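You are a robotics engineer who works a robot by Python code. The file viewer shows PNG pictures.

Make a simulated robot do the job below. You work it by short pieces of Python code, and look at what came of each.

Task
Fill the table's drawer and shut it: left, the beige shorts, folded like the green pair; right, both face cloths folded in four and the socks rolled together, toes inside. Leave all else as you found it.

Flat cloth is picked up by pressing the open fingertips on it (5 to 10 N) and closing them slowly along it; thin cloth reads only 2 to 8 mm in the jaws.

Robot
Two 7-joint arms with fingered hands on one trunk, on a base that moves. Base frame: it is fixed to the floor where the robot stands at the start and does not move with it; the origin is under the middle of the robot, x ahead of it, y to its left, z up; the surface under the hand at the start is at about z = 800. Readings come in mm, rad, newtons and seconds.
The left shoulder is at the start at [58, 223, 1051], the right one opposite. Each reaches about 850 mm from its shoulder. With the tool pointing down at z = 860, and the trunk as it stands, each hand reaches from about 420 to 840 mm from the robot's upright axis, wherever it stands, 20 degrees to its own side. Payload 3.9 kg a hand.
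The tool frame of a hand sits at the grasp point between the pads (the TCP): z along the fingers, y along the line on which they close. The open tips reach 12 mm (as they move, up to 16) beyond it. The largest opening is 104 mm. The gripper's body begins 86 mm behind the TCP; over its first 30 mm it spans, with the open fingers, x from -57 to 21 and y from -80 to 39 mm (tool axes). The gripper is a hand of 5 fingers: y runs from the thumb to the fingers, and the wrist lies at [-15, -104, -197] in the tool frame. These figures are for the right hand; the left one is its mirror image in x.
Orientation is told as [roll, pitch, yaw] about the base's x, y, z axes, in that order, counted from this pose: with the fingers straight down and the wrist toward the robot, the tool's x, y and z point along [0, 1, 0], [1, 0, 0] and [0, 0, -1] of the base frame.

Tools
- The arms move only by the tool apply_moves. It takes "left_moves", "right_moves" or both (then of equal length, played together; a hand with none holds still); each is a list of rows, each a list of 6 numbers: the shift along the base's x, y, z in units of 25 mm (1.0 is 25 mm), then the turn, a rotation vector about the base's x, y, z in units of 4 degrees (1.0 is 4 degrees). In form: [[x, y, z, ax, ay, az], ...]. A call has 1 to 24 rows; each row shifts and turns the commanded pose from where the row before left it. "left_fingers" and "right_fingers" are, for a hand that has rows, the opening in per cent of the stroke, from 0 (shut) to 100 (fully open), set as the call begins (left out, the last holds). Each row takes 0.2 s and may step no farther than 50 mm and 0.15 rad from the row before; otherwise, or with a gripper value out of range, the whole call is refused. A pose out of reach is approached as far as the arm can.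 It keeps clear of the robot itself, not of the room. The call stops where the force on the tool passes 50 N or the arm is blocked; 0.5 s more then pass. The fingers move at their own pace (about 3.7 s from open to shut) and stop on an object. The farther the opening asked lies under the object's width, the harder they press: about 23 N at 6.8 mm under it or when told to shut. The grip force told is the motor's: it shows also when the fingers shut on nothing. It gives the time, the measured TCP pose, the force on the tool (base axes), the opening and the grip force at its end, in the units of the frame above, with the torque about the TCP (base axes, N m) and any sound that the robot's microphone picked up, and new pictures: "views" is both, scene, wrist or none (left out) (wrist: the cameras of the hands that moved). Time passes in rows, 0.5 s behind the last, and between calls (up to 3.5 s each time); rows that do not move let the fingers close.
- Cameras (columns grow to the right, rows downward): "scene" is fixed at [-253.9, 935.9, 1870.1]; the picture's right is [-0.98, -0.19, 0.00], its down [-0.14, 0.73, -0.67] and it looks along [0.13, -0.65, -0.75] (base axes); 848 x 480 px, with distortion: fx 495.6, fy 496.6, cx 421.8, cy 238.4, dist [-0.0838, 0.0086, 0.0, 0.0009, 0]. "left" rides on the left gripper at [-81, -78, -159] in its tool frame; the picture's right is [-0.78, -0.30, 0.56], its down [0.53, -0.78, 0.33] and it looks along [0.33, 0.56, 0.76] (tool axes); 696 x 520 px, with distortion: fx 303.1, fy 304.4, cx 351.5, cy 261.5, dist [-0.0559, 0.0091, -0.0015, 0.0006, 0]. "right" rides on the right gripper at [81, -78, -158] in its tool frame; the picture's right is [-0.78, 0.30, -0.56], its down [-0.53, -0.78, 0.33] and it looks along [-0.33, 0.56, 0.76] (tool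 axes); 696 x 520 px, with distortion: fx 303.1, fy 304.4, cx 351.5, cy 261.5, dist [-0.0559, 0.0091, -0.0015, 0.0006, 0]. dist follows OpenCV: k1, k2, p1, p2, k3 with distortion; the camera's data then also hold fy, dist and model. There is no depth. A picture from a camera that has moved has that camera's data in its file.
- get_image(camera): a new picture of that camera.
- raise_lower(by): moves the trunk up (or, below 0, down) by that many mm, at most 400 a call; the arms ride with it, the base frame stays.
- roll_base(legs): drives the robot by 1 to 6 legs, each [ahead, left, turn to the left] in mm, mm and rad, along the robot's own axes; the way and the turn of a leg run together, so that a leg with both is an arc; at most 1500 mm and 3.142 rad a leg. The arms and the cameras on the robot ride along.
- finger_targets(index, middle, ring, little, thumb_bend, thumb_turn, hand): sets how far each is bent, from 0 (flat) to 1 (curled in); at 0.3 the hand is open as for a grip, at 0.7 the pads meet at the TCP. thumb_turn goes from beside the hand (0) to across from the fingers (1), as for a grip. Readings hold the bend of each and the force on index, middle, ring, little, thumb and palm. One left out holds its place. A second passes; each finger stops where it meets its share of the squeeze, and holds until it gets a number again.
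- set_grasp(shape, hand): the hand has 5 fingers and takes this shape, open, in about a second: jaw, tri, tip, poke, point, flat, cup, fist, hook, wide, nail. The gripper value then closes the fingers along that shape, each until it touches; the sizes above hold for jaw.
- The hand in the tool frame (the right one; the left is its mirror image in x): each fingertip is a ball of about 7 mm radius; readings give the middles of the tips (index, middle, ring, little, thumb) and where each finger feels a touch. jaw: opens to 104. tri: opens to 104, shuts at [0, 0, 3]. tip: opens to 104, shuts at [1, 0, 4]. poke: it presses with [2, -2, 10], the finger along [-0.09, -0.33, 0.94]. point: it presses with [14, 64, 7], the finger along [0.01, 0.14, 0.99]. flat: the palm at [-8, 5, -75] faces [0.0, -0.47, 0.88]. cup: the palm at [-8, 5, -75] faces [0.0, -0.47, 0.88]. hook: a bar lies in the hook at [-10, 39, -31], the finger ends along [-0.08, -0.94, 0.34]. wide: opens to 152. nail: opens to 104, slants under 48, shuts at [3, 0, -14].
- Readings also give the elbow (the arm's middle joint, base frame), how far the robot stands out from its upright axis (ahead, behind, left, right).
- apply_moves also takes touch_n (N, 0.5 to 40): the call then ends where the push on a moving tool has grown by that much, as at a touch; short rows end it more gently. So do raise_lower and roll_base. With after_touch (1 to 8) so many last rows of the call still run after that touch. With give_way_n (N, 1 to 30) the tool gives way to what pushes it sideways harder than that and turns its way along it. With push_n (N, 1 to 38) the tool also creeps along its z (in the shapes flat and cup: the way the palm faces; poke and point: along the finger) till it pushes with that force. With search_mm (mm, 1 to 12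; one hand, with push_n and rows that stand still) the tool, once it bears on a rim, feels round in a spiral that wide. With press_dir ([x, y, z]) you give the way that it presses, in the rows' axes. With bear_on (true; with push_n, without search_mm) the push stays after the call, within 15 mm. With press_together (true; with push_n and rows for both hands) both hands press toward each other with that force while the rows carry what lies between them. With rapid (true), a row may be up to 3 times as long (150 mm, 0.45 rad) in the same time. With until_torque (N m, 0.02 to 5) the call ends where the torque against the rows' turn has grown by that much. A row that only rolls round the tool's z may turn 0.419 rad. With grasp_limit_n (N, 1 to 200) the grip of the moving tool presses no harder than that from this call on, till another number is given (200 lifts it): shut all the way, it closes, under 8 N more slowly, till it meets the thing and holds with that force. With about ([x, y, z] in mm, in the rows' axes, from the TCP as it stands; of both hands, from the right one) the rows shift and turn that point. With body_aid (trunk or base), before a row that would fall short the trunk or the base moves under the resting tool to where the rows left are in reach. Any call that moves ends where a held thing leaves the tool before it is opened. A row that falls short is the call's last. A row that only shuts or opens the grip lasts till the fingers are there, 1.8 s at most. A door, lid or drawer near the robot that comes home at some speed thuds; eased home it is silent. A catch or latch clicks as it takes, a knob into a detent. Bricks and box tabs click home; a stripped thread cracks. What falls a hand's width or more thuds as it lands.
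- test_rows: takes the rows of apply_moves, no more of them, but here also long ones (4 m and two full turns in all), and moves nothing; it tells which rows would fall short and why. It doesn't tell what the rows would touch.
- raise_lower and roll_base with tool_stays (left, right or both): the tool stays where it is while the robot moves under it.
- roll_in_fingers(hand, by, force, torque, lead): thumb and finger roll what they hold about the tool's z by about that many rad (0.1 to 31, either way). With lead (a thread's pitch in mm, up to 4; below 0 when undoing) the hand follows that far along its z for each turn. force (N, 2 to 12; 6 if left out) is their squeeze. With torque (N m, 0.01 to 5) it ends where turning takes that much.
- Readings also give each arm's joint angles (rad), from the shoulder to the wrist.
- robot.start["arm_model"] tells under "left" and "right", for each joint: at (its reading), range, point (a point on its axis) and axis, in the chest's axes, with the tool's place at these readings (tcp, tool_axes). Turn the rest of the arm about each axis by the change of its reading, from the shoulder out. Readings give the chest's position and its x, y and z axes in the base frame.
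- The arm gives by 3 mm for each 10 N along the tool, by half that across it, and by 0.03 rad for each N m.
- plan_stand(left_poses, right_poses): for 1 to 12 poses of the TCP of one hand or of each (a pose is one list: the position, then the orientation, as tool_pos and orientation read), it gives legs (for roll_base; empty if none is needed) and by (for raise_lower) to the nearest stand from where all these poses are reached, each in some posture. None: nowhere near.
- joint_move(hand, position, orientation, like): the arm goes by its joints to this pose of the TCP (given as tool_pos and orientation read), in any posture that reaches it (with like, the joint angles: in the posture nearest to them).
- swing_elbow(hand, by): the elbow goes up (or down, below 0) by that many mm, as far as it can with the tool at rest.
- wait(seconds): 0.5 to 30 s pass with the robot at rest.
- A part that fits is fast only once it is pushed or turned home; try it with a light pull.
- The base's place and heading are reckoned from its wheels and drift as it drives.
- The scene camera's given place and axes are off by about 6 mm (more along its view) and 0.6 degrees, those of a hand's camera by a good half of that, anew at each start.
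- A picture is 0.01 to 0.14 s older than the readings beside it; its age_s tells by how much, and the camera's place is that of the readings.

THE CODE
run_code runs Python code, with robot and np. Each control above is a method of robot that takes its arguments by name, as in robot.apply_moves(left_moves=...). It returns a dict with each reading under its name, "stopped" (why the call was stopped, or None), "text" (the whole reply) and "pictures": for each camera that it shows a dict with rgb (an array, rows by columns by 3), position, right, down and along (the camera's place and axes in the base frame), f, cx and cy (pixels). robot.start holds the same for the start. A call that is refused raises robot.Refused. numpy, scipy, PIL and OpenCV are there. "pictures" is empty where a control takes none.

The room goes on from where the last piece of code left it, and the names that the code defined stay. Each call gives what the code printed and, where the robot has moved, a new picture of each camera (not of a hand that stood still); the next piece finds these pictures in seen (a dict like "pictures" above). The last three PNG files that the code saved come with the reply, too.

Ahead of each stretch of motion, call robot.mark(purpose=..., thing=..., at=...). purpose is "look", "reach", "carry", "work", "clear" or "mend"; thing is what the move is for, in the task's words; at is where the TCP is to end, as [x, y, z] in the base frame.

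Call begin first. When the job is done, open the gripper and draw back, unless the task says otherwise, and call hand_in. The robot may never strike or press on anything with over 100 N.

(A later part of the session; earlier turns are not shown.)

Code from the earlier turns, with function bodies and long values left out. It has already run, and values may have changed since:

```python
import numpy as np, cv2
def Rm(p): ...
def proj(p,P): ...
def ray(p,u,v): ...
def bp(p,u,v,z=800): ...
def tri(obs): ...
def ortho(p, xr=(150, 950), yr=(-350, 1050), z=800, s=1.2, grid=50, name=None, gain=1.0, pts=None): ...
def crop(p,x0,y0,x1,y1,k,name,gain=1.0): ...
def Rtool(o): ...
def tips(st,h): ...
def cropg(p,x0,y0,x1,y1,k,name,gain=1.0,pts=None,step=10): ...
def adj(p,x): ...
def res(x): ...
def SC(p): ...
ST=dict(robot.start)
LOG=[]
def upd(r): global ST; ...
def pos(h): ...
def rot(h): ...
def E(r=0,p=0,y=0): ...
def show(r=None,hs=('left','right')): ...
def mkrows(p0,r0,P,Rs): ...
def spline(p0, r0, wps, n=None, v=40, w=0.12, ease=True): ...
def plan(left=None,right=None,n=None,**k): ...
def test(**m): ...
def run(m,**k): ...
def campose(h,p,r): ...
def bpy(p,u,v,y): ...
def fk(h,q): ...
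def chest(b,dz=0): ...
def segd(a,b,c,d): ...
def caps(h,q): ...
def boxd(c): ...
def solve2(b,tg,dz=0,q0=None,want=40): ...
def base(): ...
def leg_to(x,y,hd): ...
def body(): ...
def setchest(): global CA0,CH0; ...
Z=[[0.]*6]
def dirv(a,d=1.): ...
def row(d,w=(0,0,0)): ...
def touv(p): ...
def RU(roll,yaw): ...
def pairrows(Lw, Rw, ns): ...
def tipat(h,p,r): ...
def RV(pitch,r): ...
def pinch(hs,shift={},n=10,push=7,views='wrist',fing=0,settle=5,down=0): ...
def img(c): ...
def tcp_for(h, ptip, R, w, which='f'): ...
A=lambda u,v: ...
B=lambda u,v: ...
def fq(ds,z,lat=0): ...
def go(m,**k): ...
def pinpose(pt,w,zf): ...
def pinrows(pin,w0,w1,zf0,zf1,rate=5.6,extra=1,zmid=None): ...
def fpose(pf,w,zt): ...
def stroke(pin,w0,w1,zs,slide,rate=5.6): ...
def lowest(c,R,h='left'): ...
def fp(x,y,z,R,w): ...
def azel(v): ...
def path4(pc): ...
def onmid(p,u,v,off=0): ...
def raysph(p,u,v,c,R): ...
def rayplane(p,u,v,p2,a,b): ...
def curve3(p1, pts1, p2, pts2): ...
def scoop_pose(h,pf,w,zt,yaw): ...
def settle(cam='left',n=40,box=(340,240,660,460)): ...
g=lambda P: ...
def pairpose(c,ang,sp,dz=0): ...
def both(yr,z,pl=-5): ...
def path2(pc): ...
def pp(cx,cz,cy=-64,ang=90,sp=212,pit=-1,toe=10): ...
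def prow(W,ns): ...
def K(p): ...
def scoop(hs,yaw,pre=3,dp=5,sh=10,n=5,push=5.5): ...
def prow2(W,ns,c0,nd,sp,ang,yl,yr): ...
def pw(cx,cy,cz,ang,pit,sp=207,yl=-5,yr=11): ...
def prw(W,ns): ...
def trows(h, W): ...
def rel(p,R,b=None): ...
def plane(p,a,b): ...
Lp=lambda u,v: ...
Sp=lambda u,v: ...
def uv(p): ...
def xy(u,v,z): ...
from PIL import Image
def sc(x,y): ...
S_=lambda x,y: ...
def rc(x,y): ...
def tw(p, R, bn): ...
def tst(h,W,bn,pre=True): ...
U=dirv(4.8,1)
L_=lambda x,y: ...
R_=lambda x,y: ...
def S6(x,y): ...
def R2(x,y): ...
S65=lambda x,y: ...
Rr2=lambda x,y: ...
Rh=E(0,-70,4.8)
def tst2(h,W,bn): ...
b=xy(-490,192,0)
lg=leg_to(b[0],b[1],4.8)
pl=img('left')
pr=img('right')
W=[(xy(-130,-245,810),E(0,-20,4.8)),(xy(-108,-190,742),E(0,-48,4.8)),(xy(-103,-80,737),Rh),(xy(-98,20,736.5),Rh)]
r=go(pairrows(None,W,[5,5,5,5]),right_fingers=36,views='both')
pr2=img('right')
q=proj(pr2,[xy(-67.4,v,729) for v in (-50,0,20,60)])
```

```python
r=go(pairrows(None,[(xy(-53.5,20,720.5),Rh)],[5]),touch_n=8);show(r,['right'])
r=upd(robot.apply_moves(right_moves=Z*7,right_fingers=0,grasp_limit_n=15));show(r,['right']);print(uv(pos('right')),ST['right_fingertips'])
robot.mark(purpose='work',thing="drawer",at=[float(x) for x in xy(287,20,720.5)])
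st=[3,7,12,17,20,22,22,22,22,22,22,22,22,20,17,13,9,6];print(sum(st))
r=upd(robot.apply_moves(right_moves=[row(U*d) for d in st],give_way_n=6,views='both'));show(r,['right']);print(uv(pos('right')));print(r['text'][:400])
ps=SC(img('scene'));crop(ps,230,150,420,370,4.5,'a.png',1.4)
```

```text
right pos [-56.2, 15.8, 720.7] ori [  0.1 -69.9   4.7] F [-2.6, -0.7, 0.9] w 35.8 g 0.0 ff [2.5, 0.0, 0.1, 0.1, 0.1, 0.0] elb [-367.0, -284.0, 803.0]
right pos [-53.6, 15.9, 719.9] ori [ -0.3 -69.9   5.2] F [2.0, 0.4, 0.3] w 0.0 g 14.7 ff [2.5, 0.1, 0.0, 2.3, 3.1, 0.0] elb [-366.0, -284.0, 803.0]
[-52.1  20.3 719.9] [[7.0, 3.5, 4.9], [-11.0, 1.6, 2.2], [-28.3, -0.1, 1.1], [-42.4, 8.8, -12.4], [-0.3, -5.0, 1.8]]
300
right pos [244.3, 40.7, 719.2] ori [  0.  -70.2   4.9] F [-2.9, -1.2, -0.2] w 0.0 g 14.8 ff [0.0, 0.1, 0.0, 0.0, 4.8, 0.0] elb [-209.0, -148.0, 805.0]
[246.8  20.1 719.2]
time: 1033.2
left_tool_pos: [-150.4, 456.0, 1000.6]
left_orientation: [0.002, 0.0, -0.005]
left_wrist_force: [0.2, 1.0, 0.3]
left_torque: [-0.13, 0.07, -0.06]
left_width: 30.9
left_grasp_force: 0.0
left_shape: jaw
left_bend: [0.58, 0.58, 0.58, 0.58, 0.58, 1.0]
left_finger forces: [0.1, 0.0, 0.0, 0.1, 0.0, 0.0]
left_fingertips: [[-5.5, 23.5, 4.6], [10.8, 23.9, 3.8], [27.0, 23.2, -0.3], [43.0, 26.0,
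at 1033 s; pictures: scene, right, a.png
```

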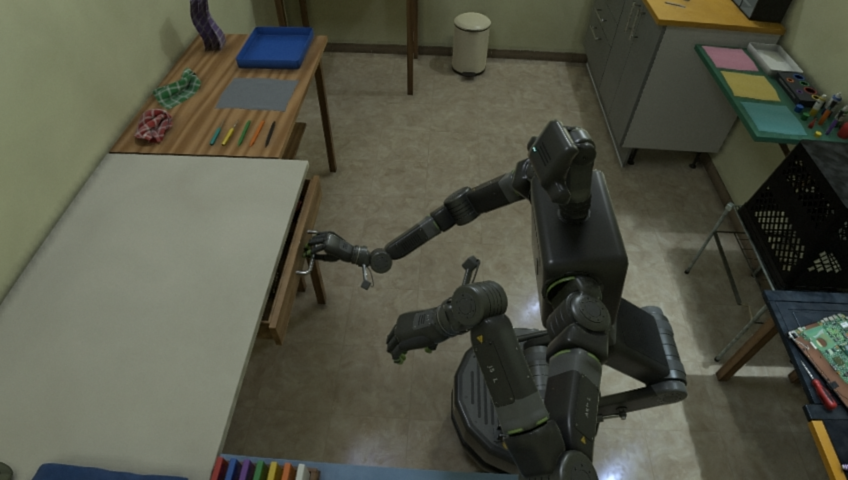

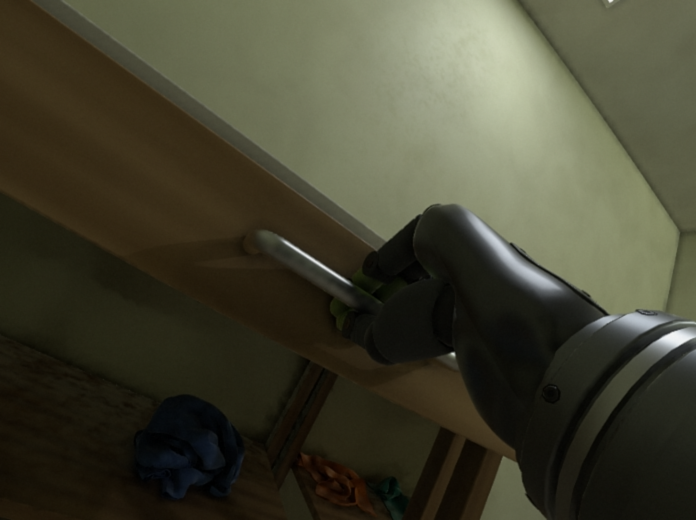

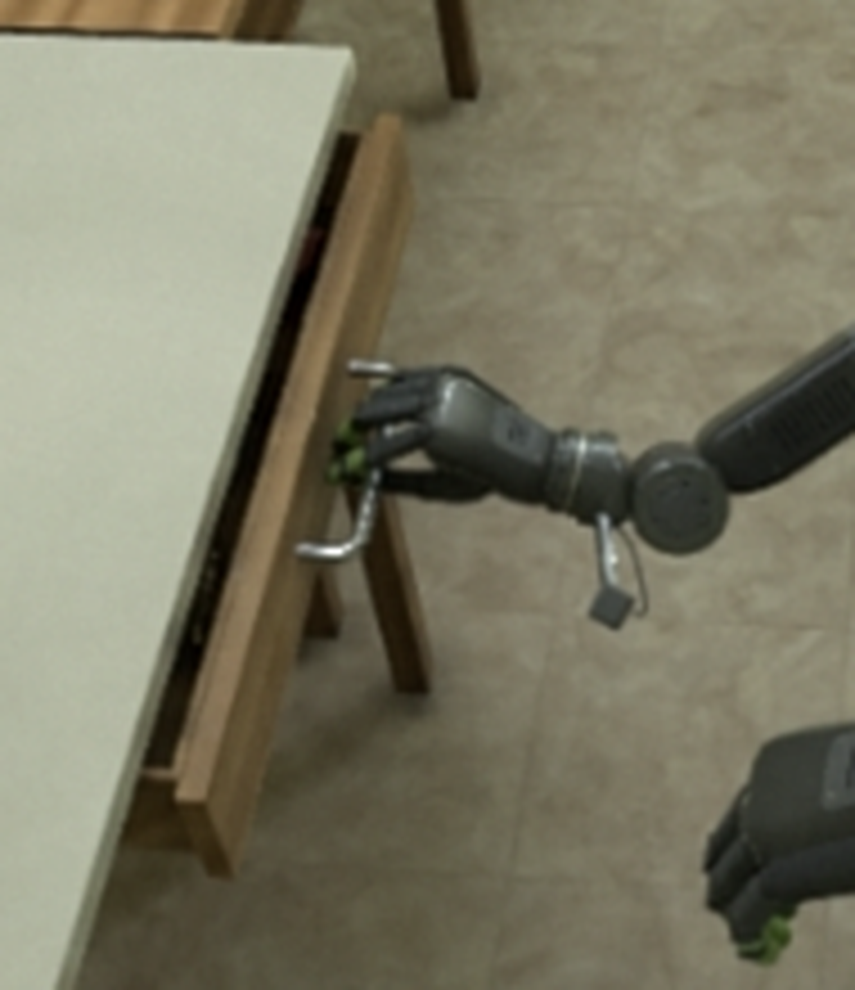

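```python
rows=[row(U*3.6)]*8+[row(U*2.2)]*13
print(robot.test_rows(right_moves=rows)['text'][:250])
r=upd(robot.apply_moves(right_moves=rows,touch_n=11,views='both'));show(r,['right']);print(uv(pos('right')));print([l for l in r['text'].split('\n') if 'sound' in l or 'heard' in l or 'stop' in l or 'click' in l or 'short' in l])
ps=SC(img('scene'));crop(ps,230,150,420,370,4.5,'a.png',1.4)
```

```text
every row is in reach
right fingertips at the last pose, as now bent (base frame): [[305.0, 53.0, 721.0], [304.0, 35.0, 721.0], [305.0, 18.0, 720.0], [295.0, 3.0, 733.0], [302.0, 45.0, 715.0]]
STOPPED: stopped in row 21 (right hand): the force on the tool changed by as much as was asked; the commanded pose now lies on the row's line, as far along as the tool got
right pos [295.9, 45.3, 719.7] ori [ -0.1 -70.5   5. ] F [-5.0, -0.9, 0.4] w 0.0 g 14.7 ff [0.0, 0.0, 0.0, 0.1, 3.8, 0.1] elb [-171.0, -90.0, 831.0]
[298.7  20.4 719.7]
['heard: thud', "stopped in row 21 (right hand): the force on the tool changed by as much as was asked; the commanded pose now lies on the row's line, as far along as the tool got"]
at 1038 s; pictures: scene, right, a.png
```

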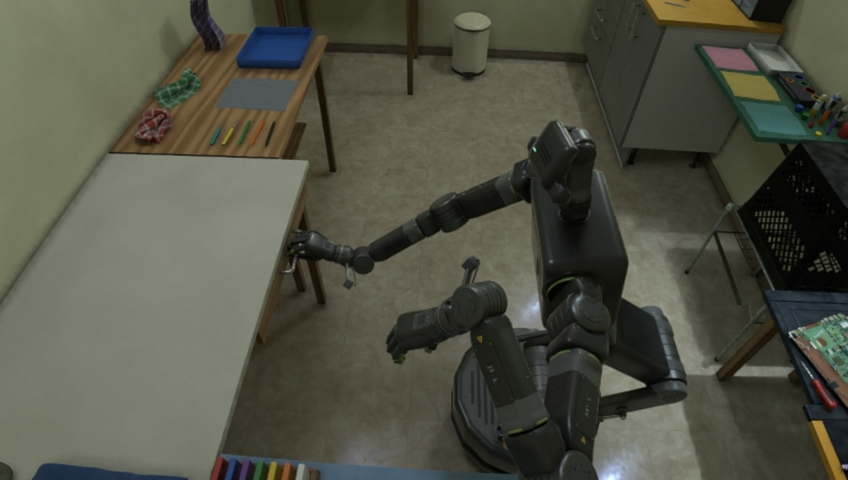

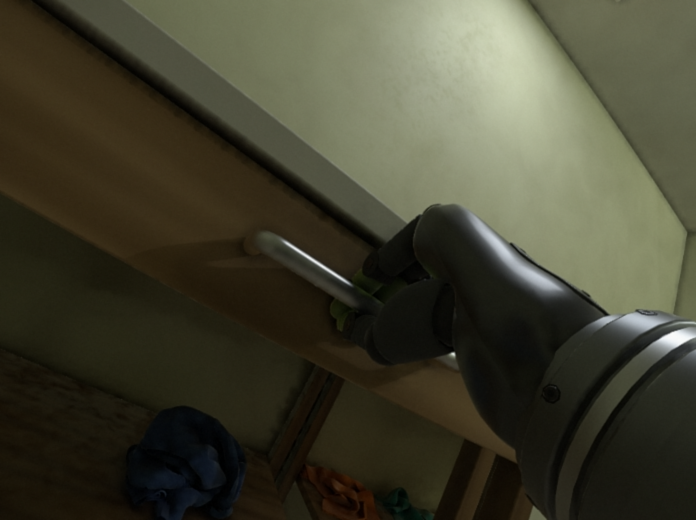

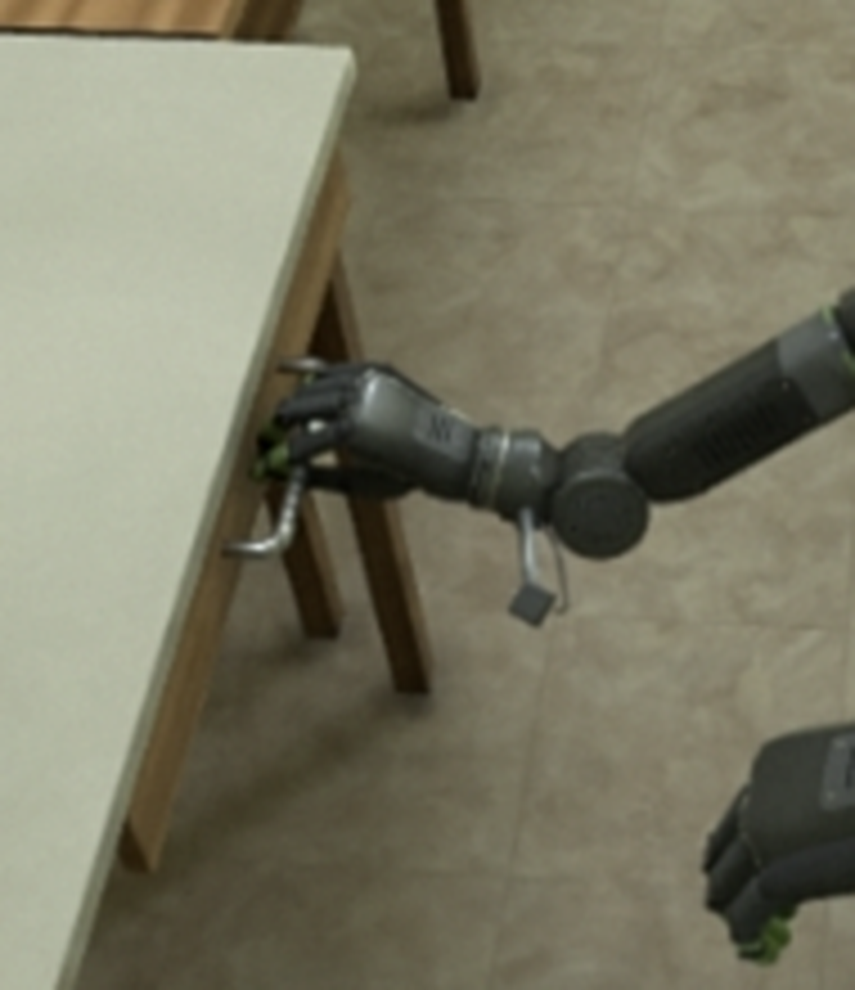

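```python
robot.mark(purpose='clear',thing="drawer",at=[float(x) for x in xy(110,-10,785)])
r=upd(robot.apply_moves(right_moves=[row(U*-1.4)]*6+Z*2,right_fingers=38,grasp_limit_n=200));show(r,['right'])
p=pos('right')
r=go(pairrows(None,[(p-U*28+[0,0,10],Rh),(p-U*65+[0,0,22],Rh)],[4,3]),touch_n=6);show(r,['right'])
m=pairrows(None,[(xy(100,-10,775),E(0,-58,4.8))],[12]);m['left_moves']=Z*12
r=go(m,right_fingers=100,left_fingers=100,views='both');show(r)
print([l for t in LOG[-3:] for l in t.split('\n') if 'heard' in l])
pl=img('left');pr=img('right');ps=SC(img('scene'))
crop(pr,0,0,696,520,1.4,'a.png',2.2);crop(ps,200,140,440,400,3.8,'b.png',1.4);crop(pl,300,0,696,400,2.2,'c.png',2.2)
```

```text
right pos [285.5, 45.0, 722.0] ori [ -0.1 -70.9   5.1] F [-8.8, -2.0, 0.3] w 39.8 g 0.0 ff [9.0, 0.0, 0.1, 0.0, 0.0, 0.0] elb [-179.0, -104.0, 824.0]
right pos [222.3, 39.8, 743.4] ori [ -0.5 -69.3   5.5] F [0.2, 0.2, -0.1] w 38.6 g 0.0 ff [0.1, 0.0, 0.0, 0.1, 0.0, 0.0] elb [-230.0, -173.0, 798.0]
left pos [-150.7, 454.0, 1000.8] ori [ 0.2  0.  -0.3] F [0.2, 1.0, 0.3] w 97.4 g 0.2 ff [0.0, 0.0, 0.1, 0.0, 0.0, 0.0] elb [-404.0, 701.0, 1074.0]
right pos [100.1, -1.9, 774.8] ori [ -0.1 -58.1   4.7] F [0.2, -0.2, -0.3] w 98.6 g 0.2 ff [0.1, 0.0, 0.1, 0.0, 0.0, 0.0] elb [-308.0, -273.0, 814.0]
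[]
at 1048 s; pictures: scene, right, left, a.png, b.png, c.png
```

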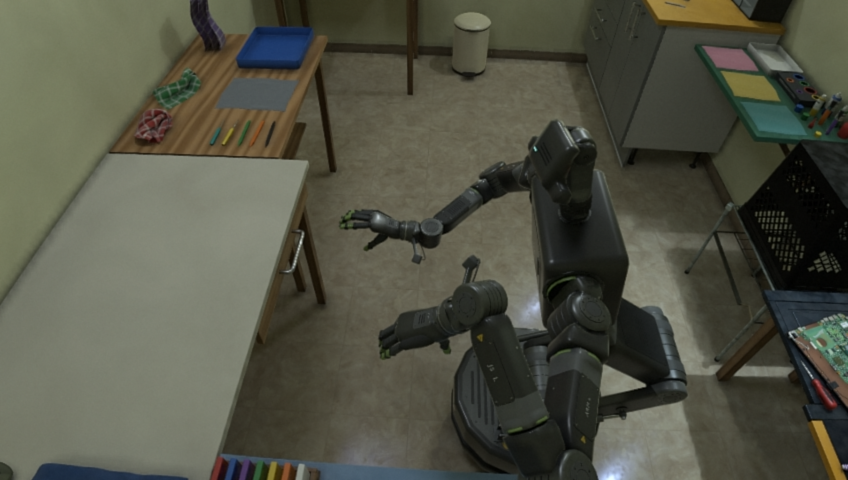

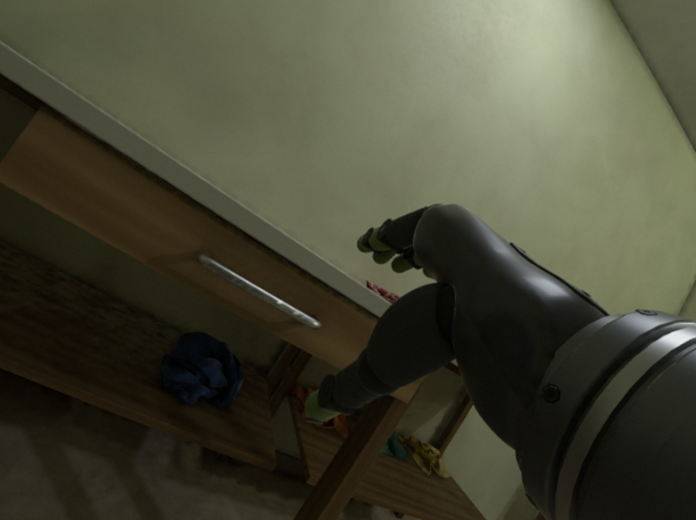

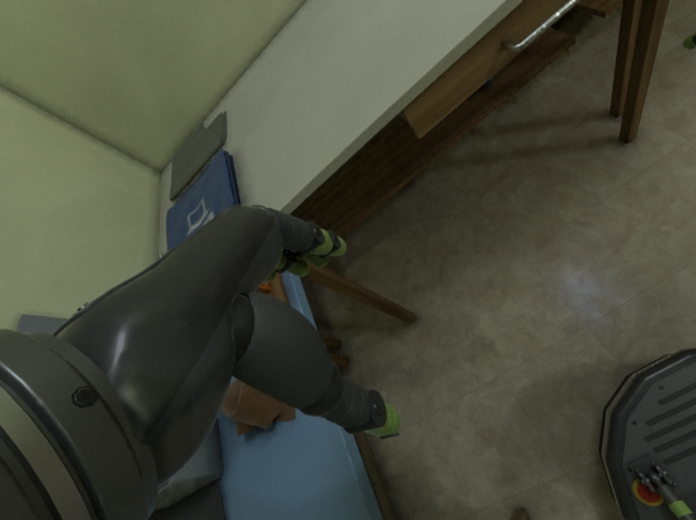

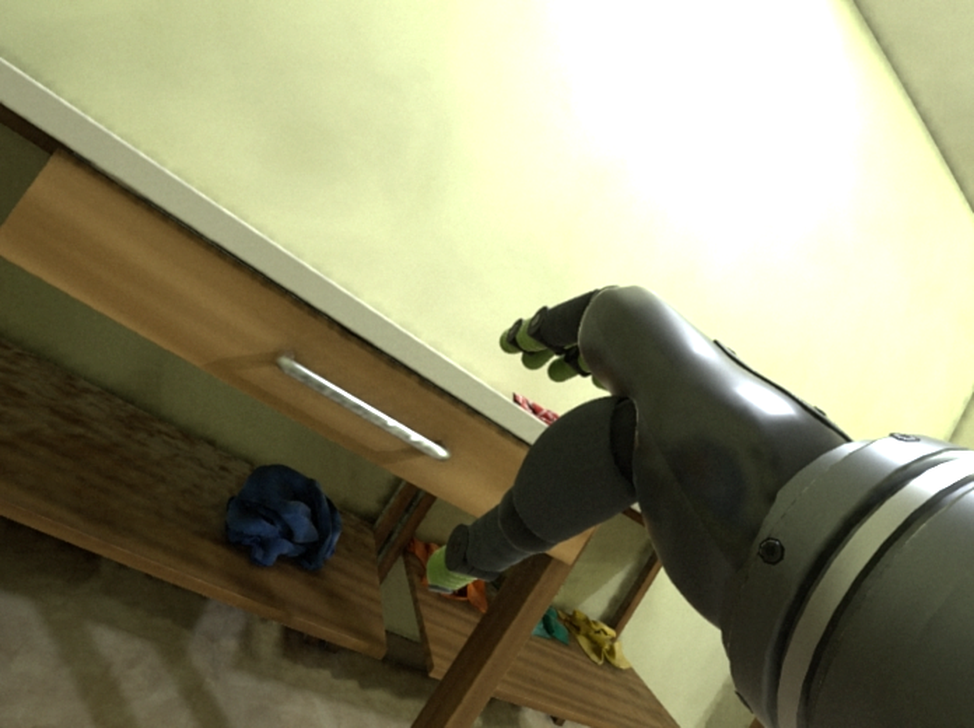

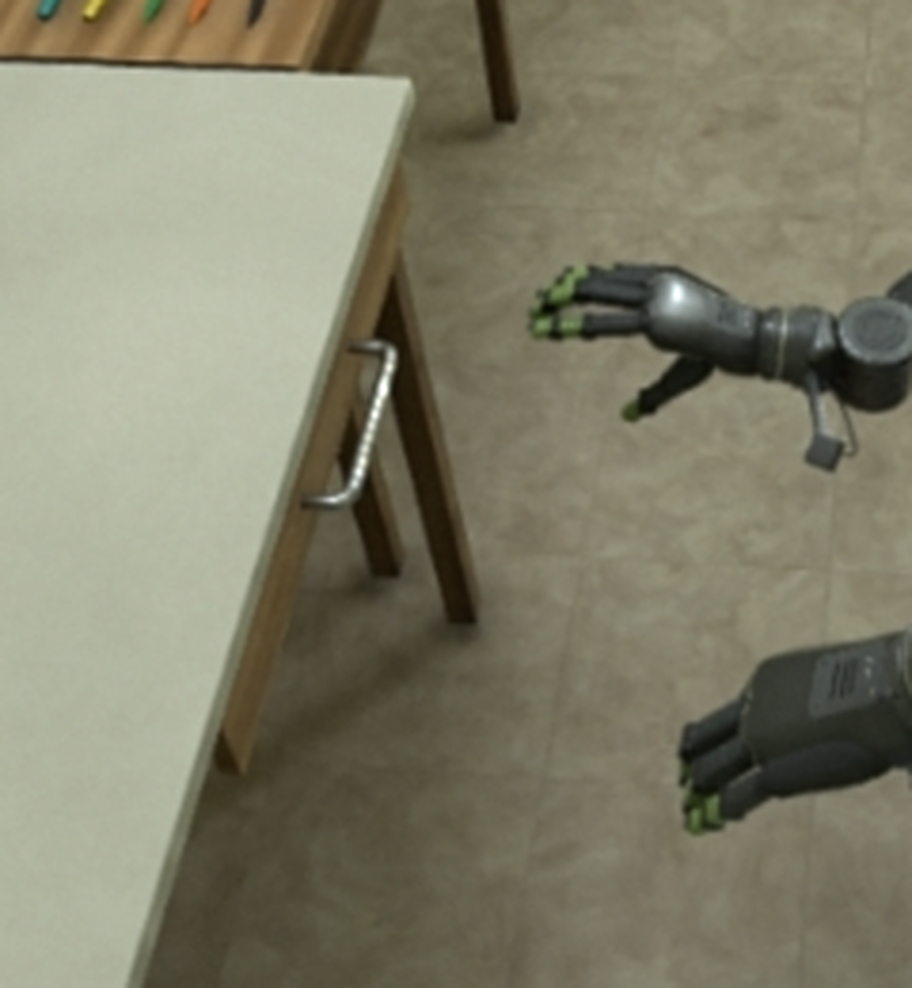

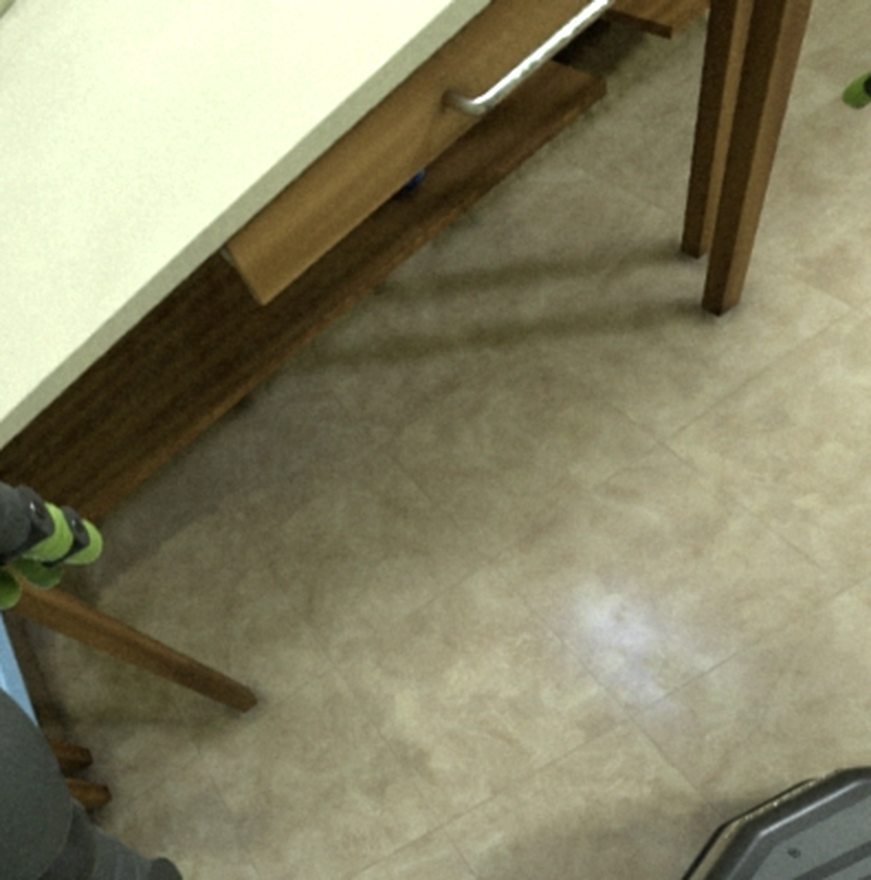

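```python
s0=robot.start['pictures']['scene']['rgb'];s1=img('scene')['rgb']
Image.fromarray(np.vstack([s0,s1])).resize((1102,1248),Image.LANCZOS).save('a.png')
d=np.abs(cv2.GaussianBlur(s0.astype(np.float32),(0,0),1)-cv2.GaussianBlur(s1.astype(np.float32),(0,0),1)).max(2)
Image.fromarray(np.clip(d*5,0,255).astype(np.uint8)).resize((1272,720)).save('b.png')
Image.fromarray(np.hstack([s0[200:360,240:340],s1[200:360,240:340]])).resize((1200,960),Image.LANCZOS).save('c.png')
```

```text
at 1050 s; pictures: a.png, b.png, c.png
```

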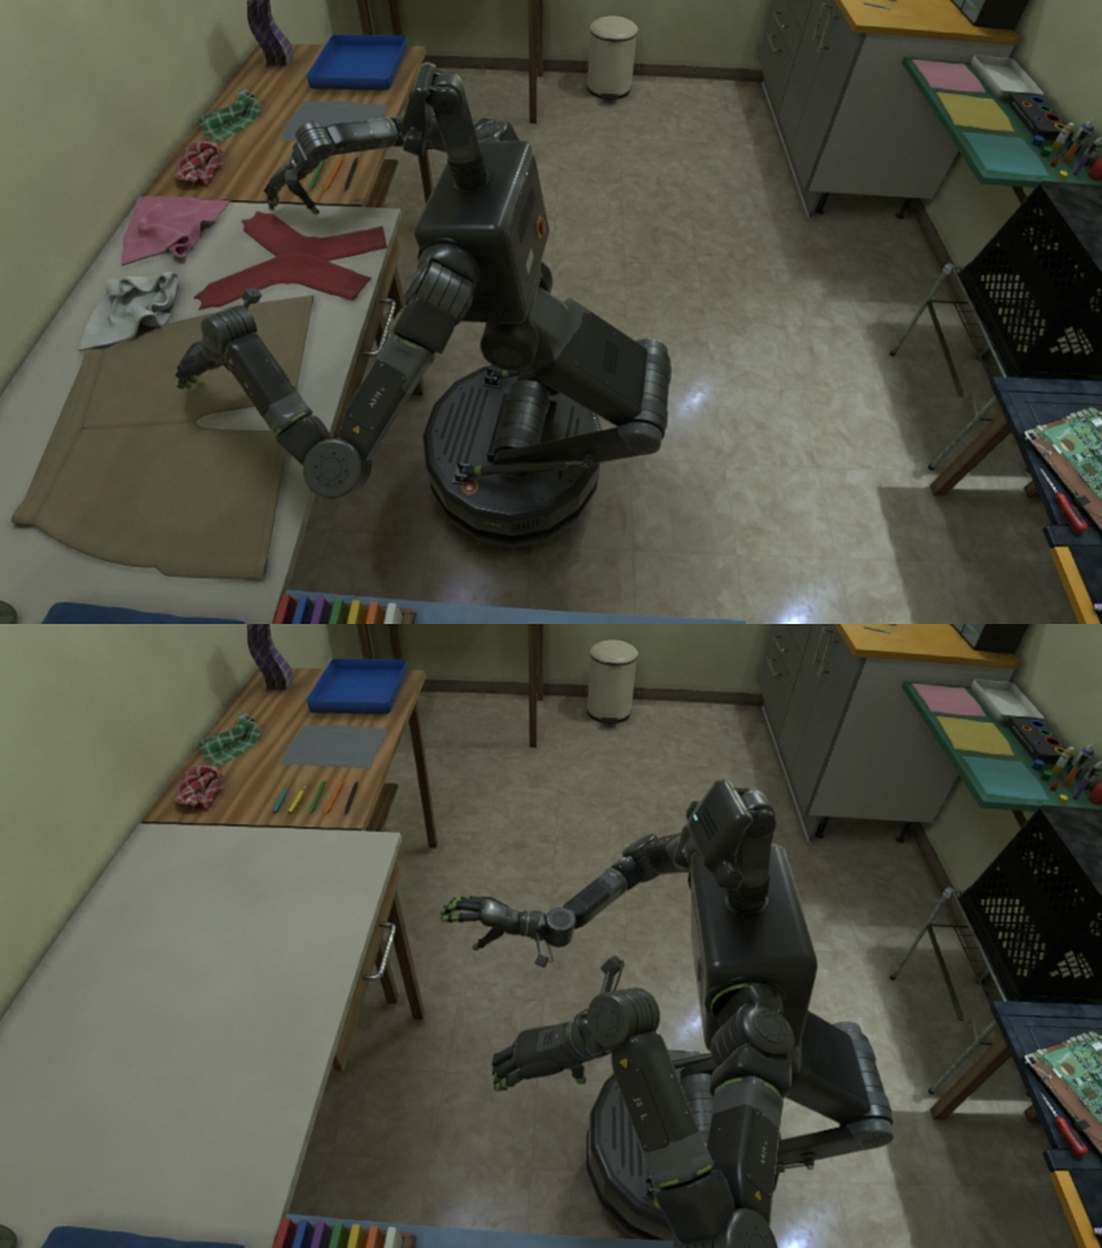

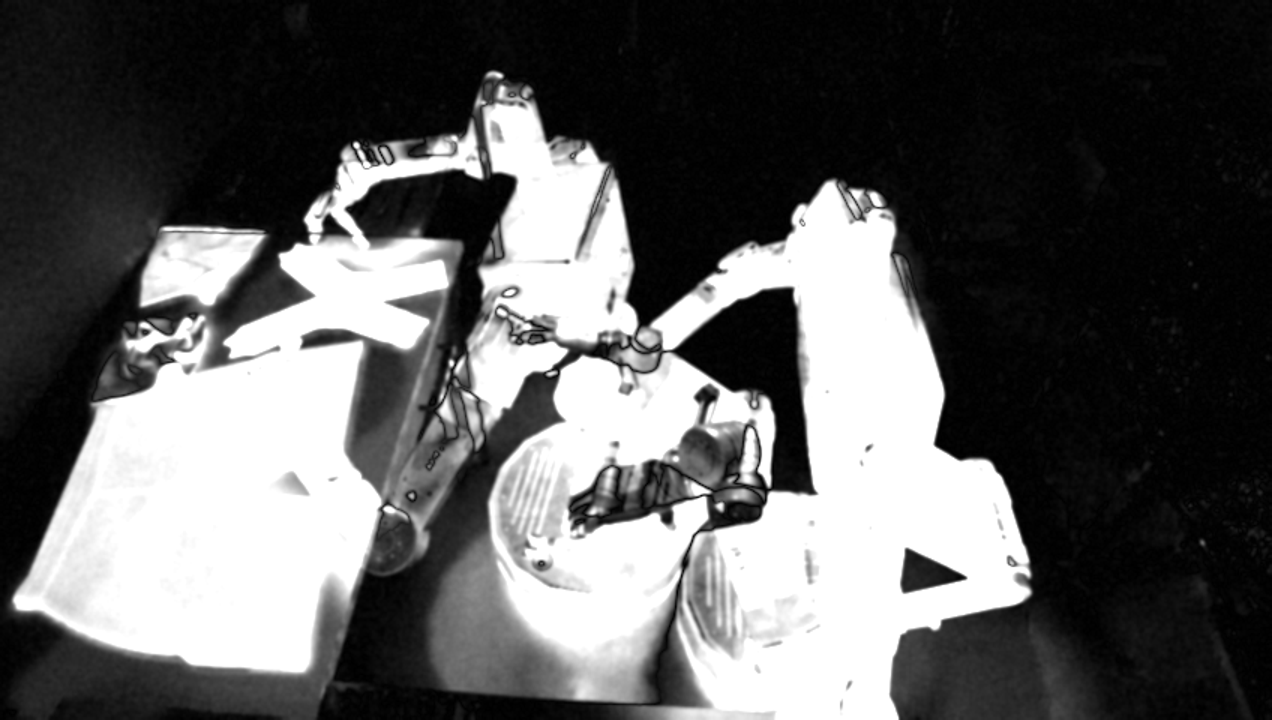

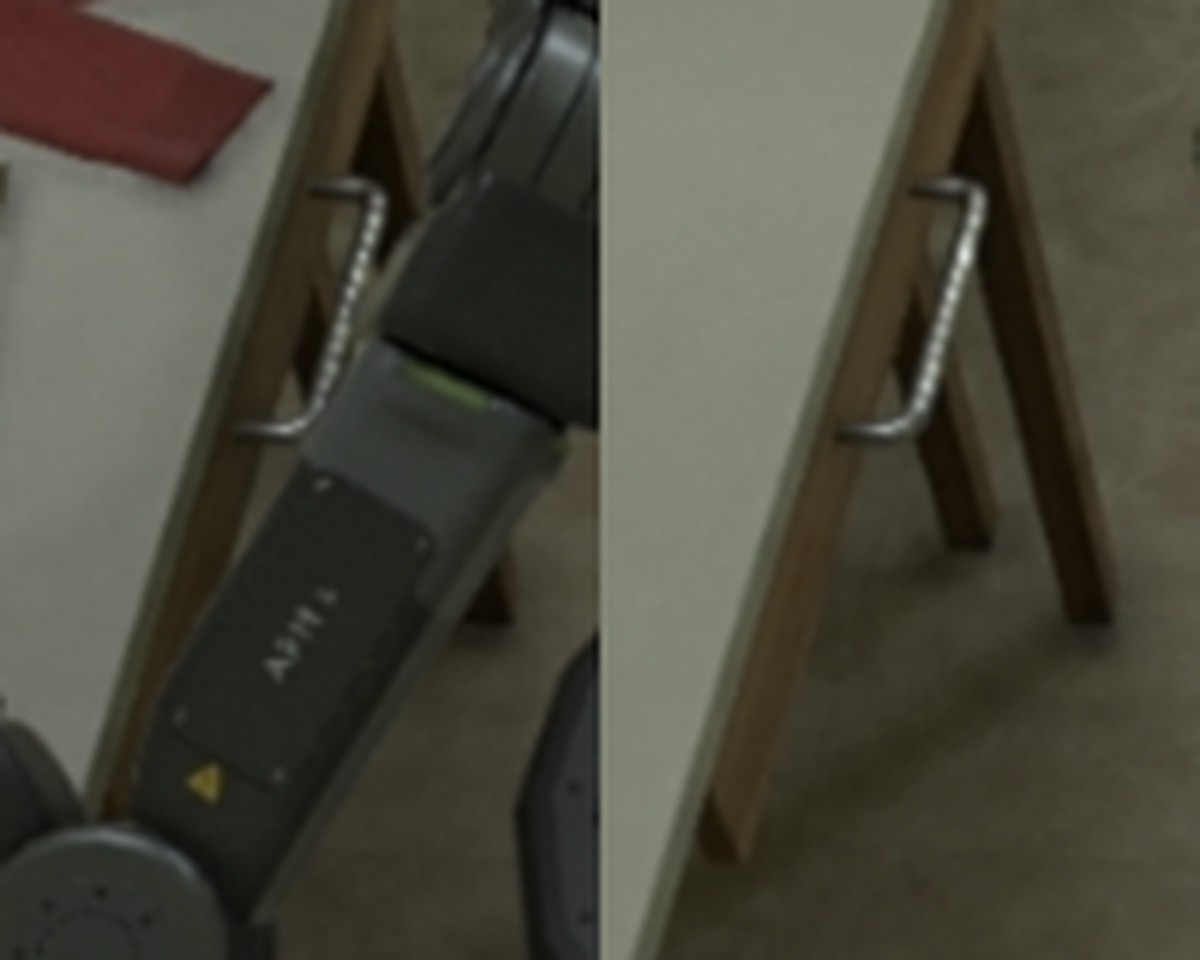

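Request:
hand_in()

```text
Handed in.
```

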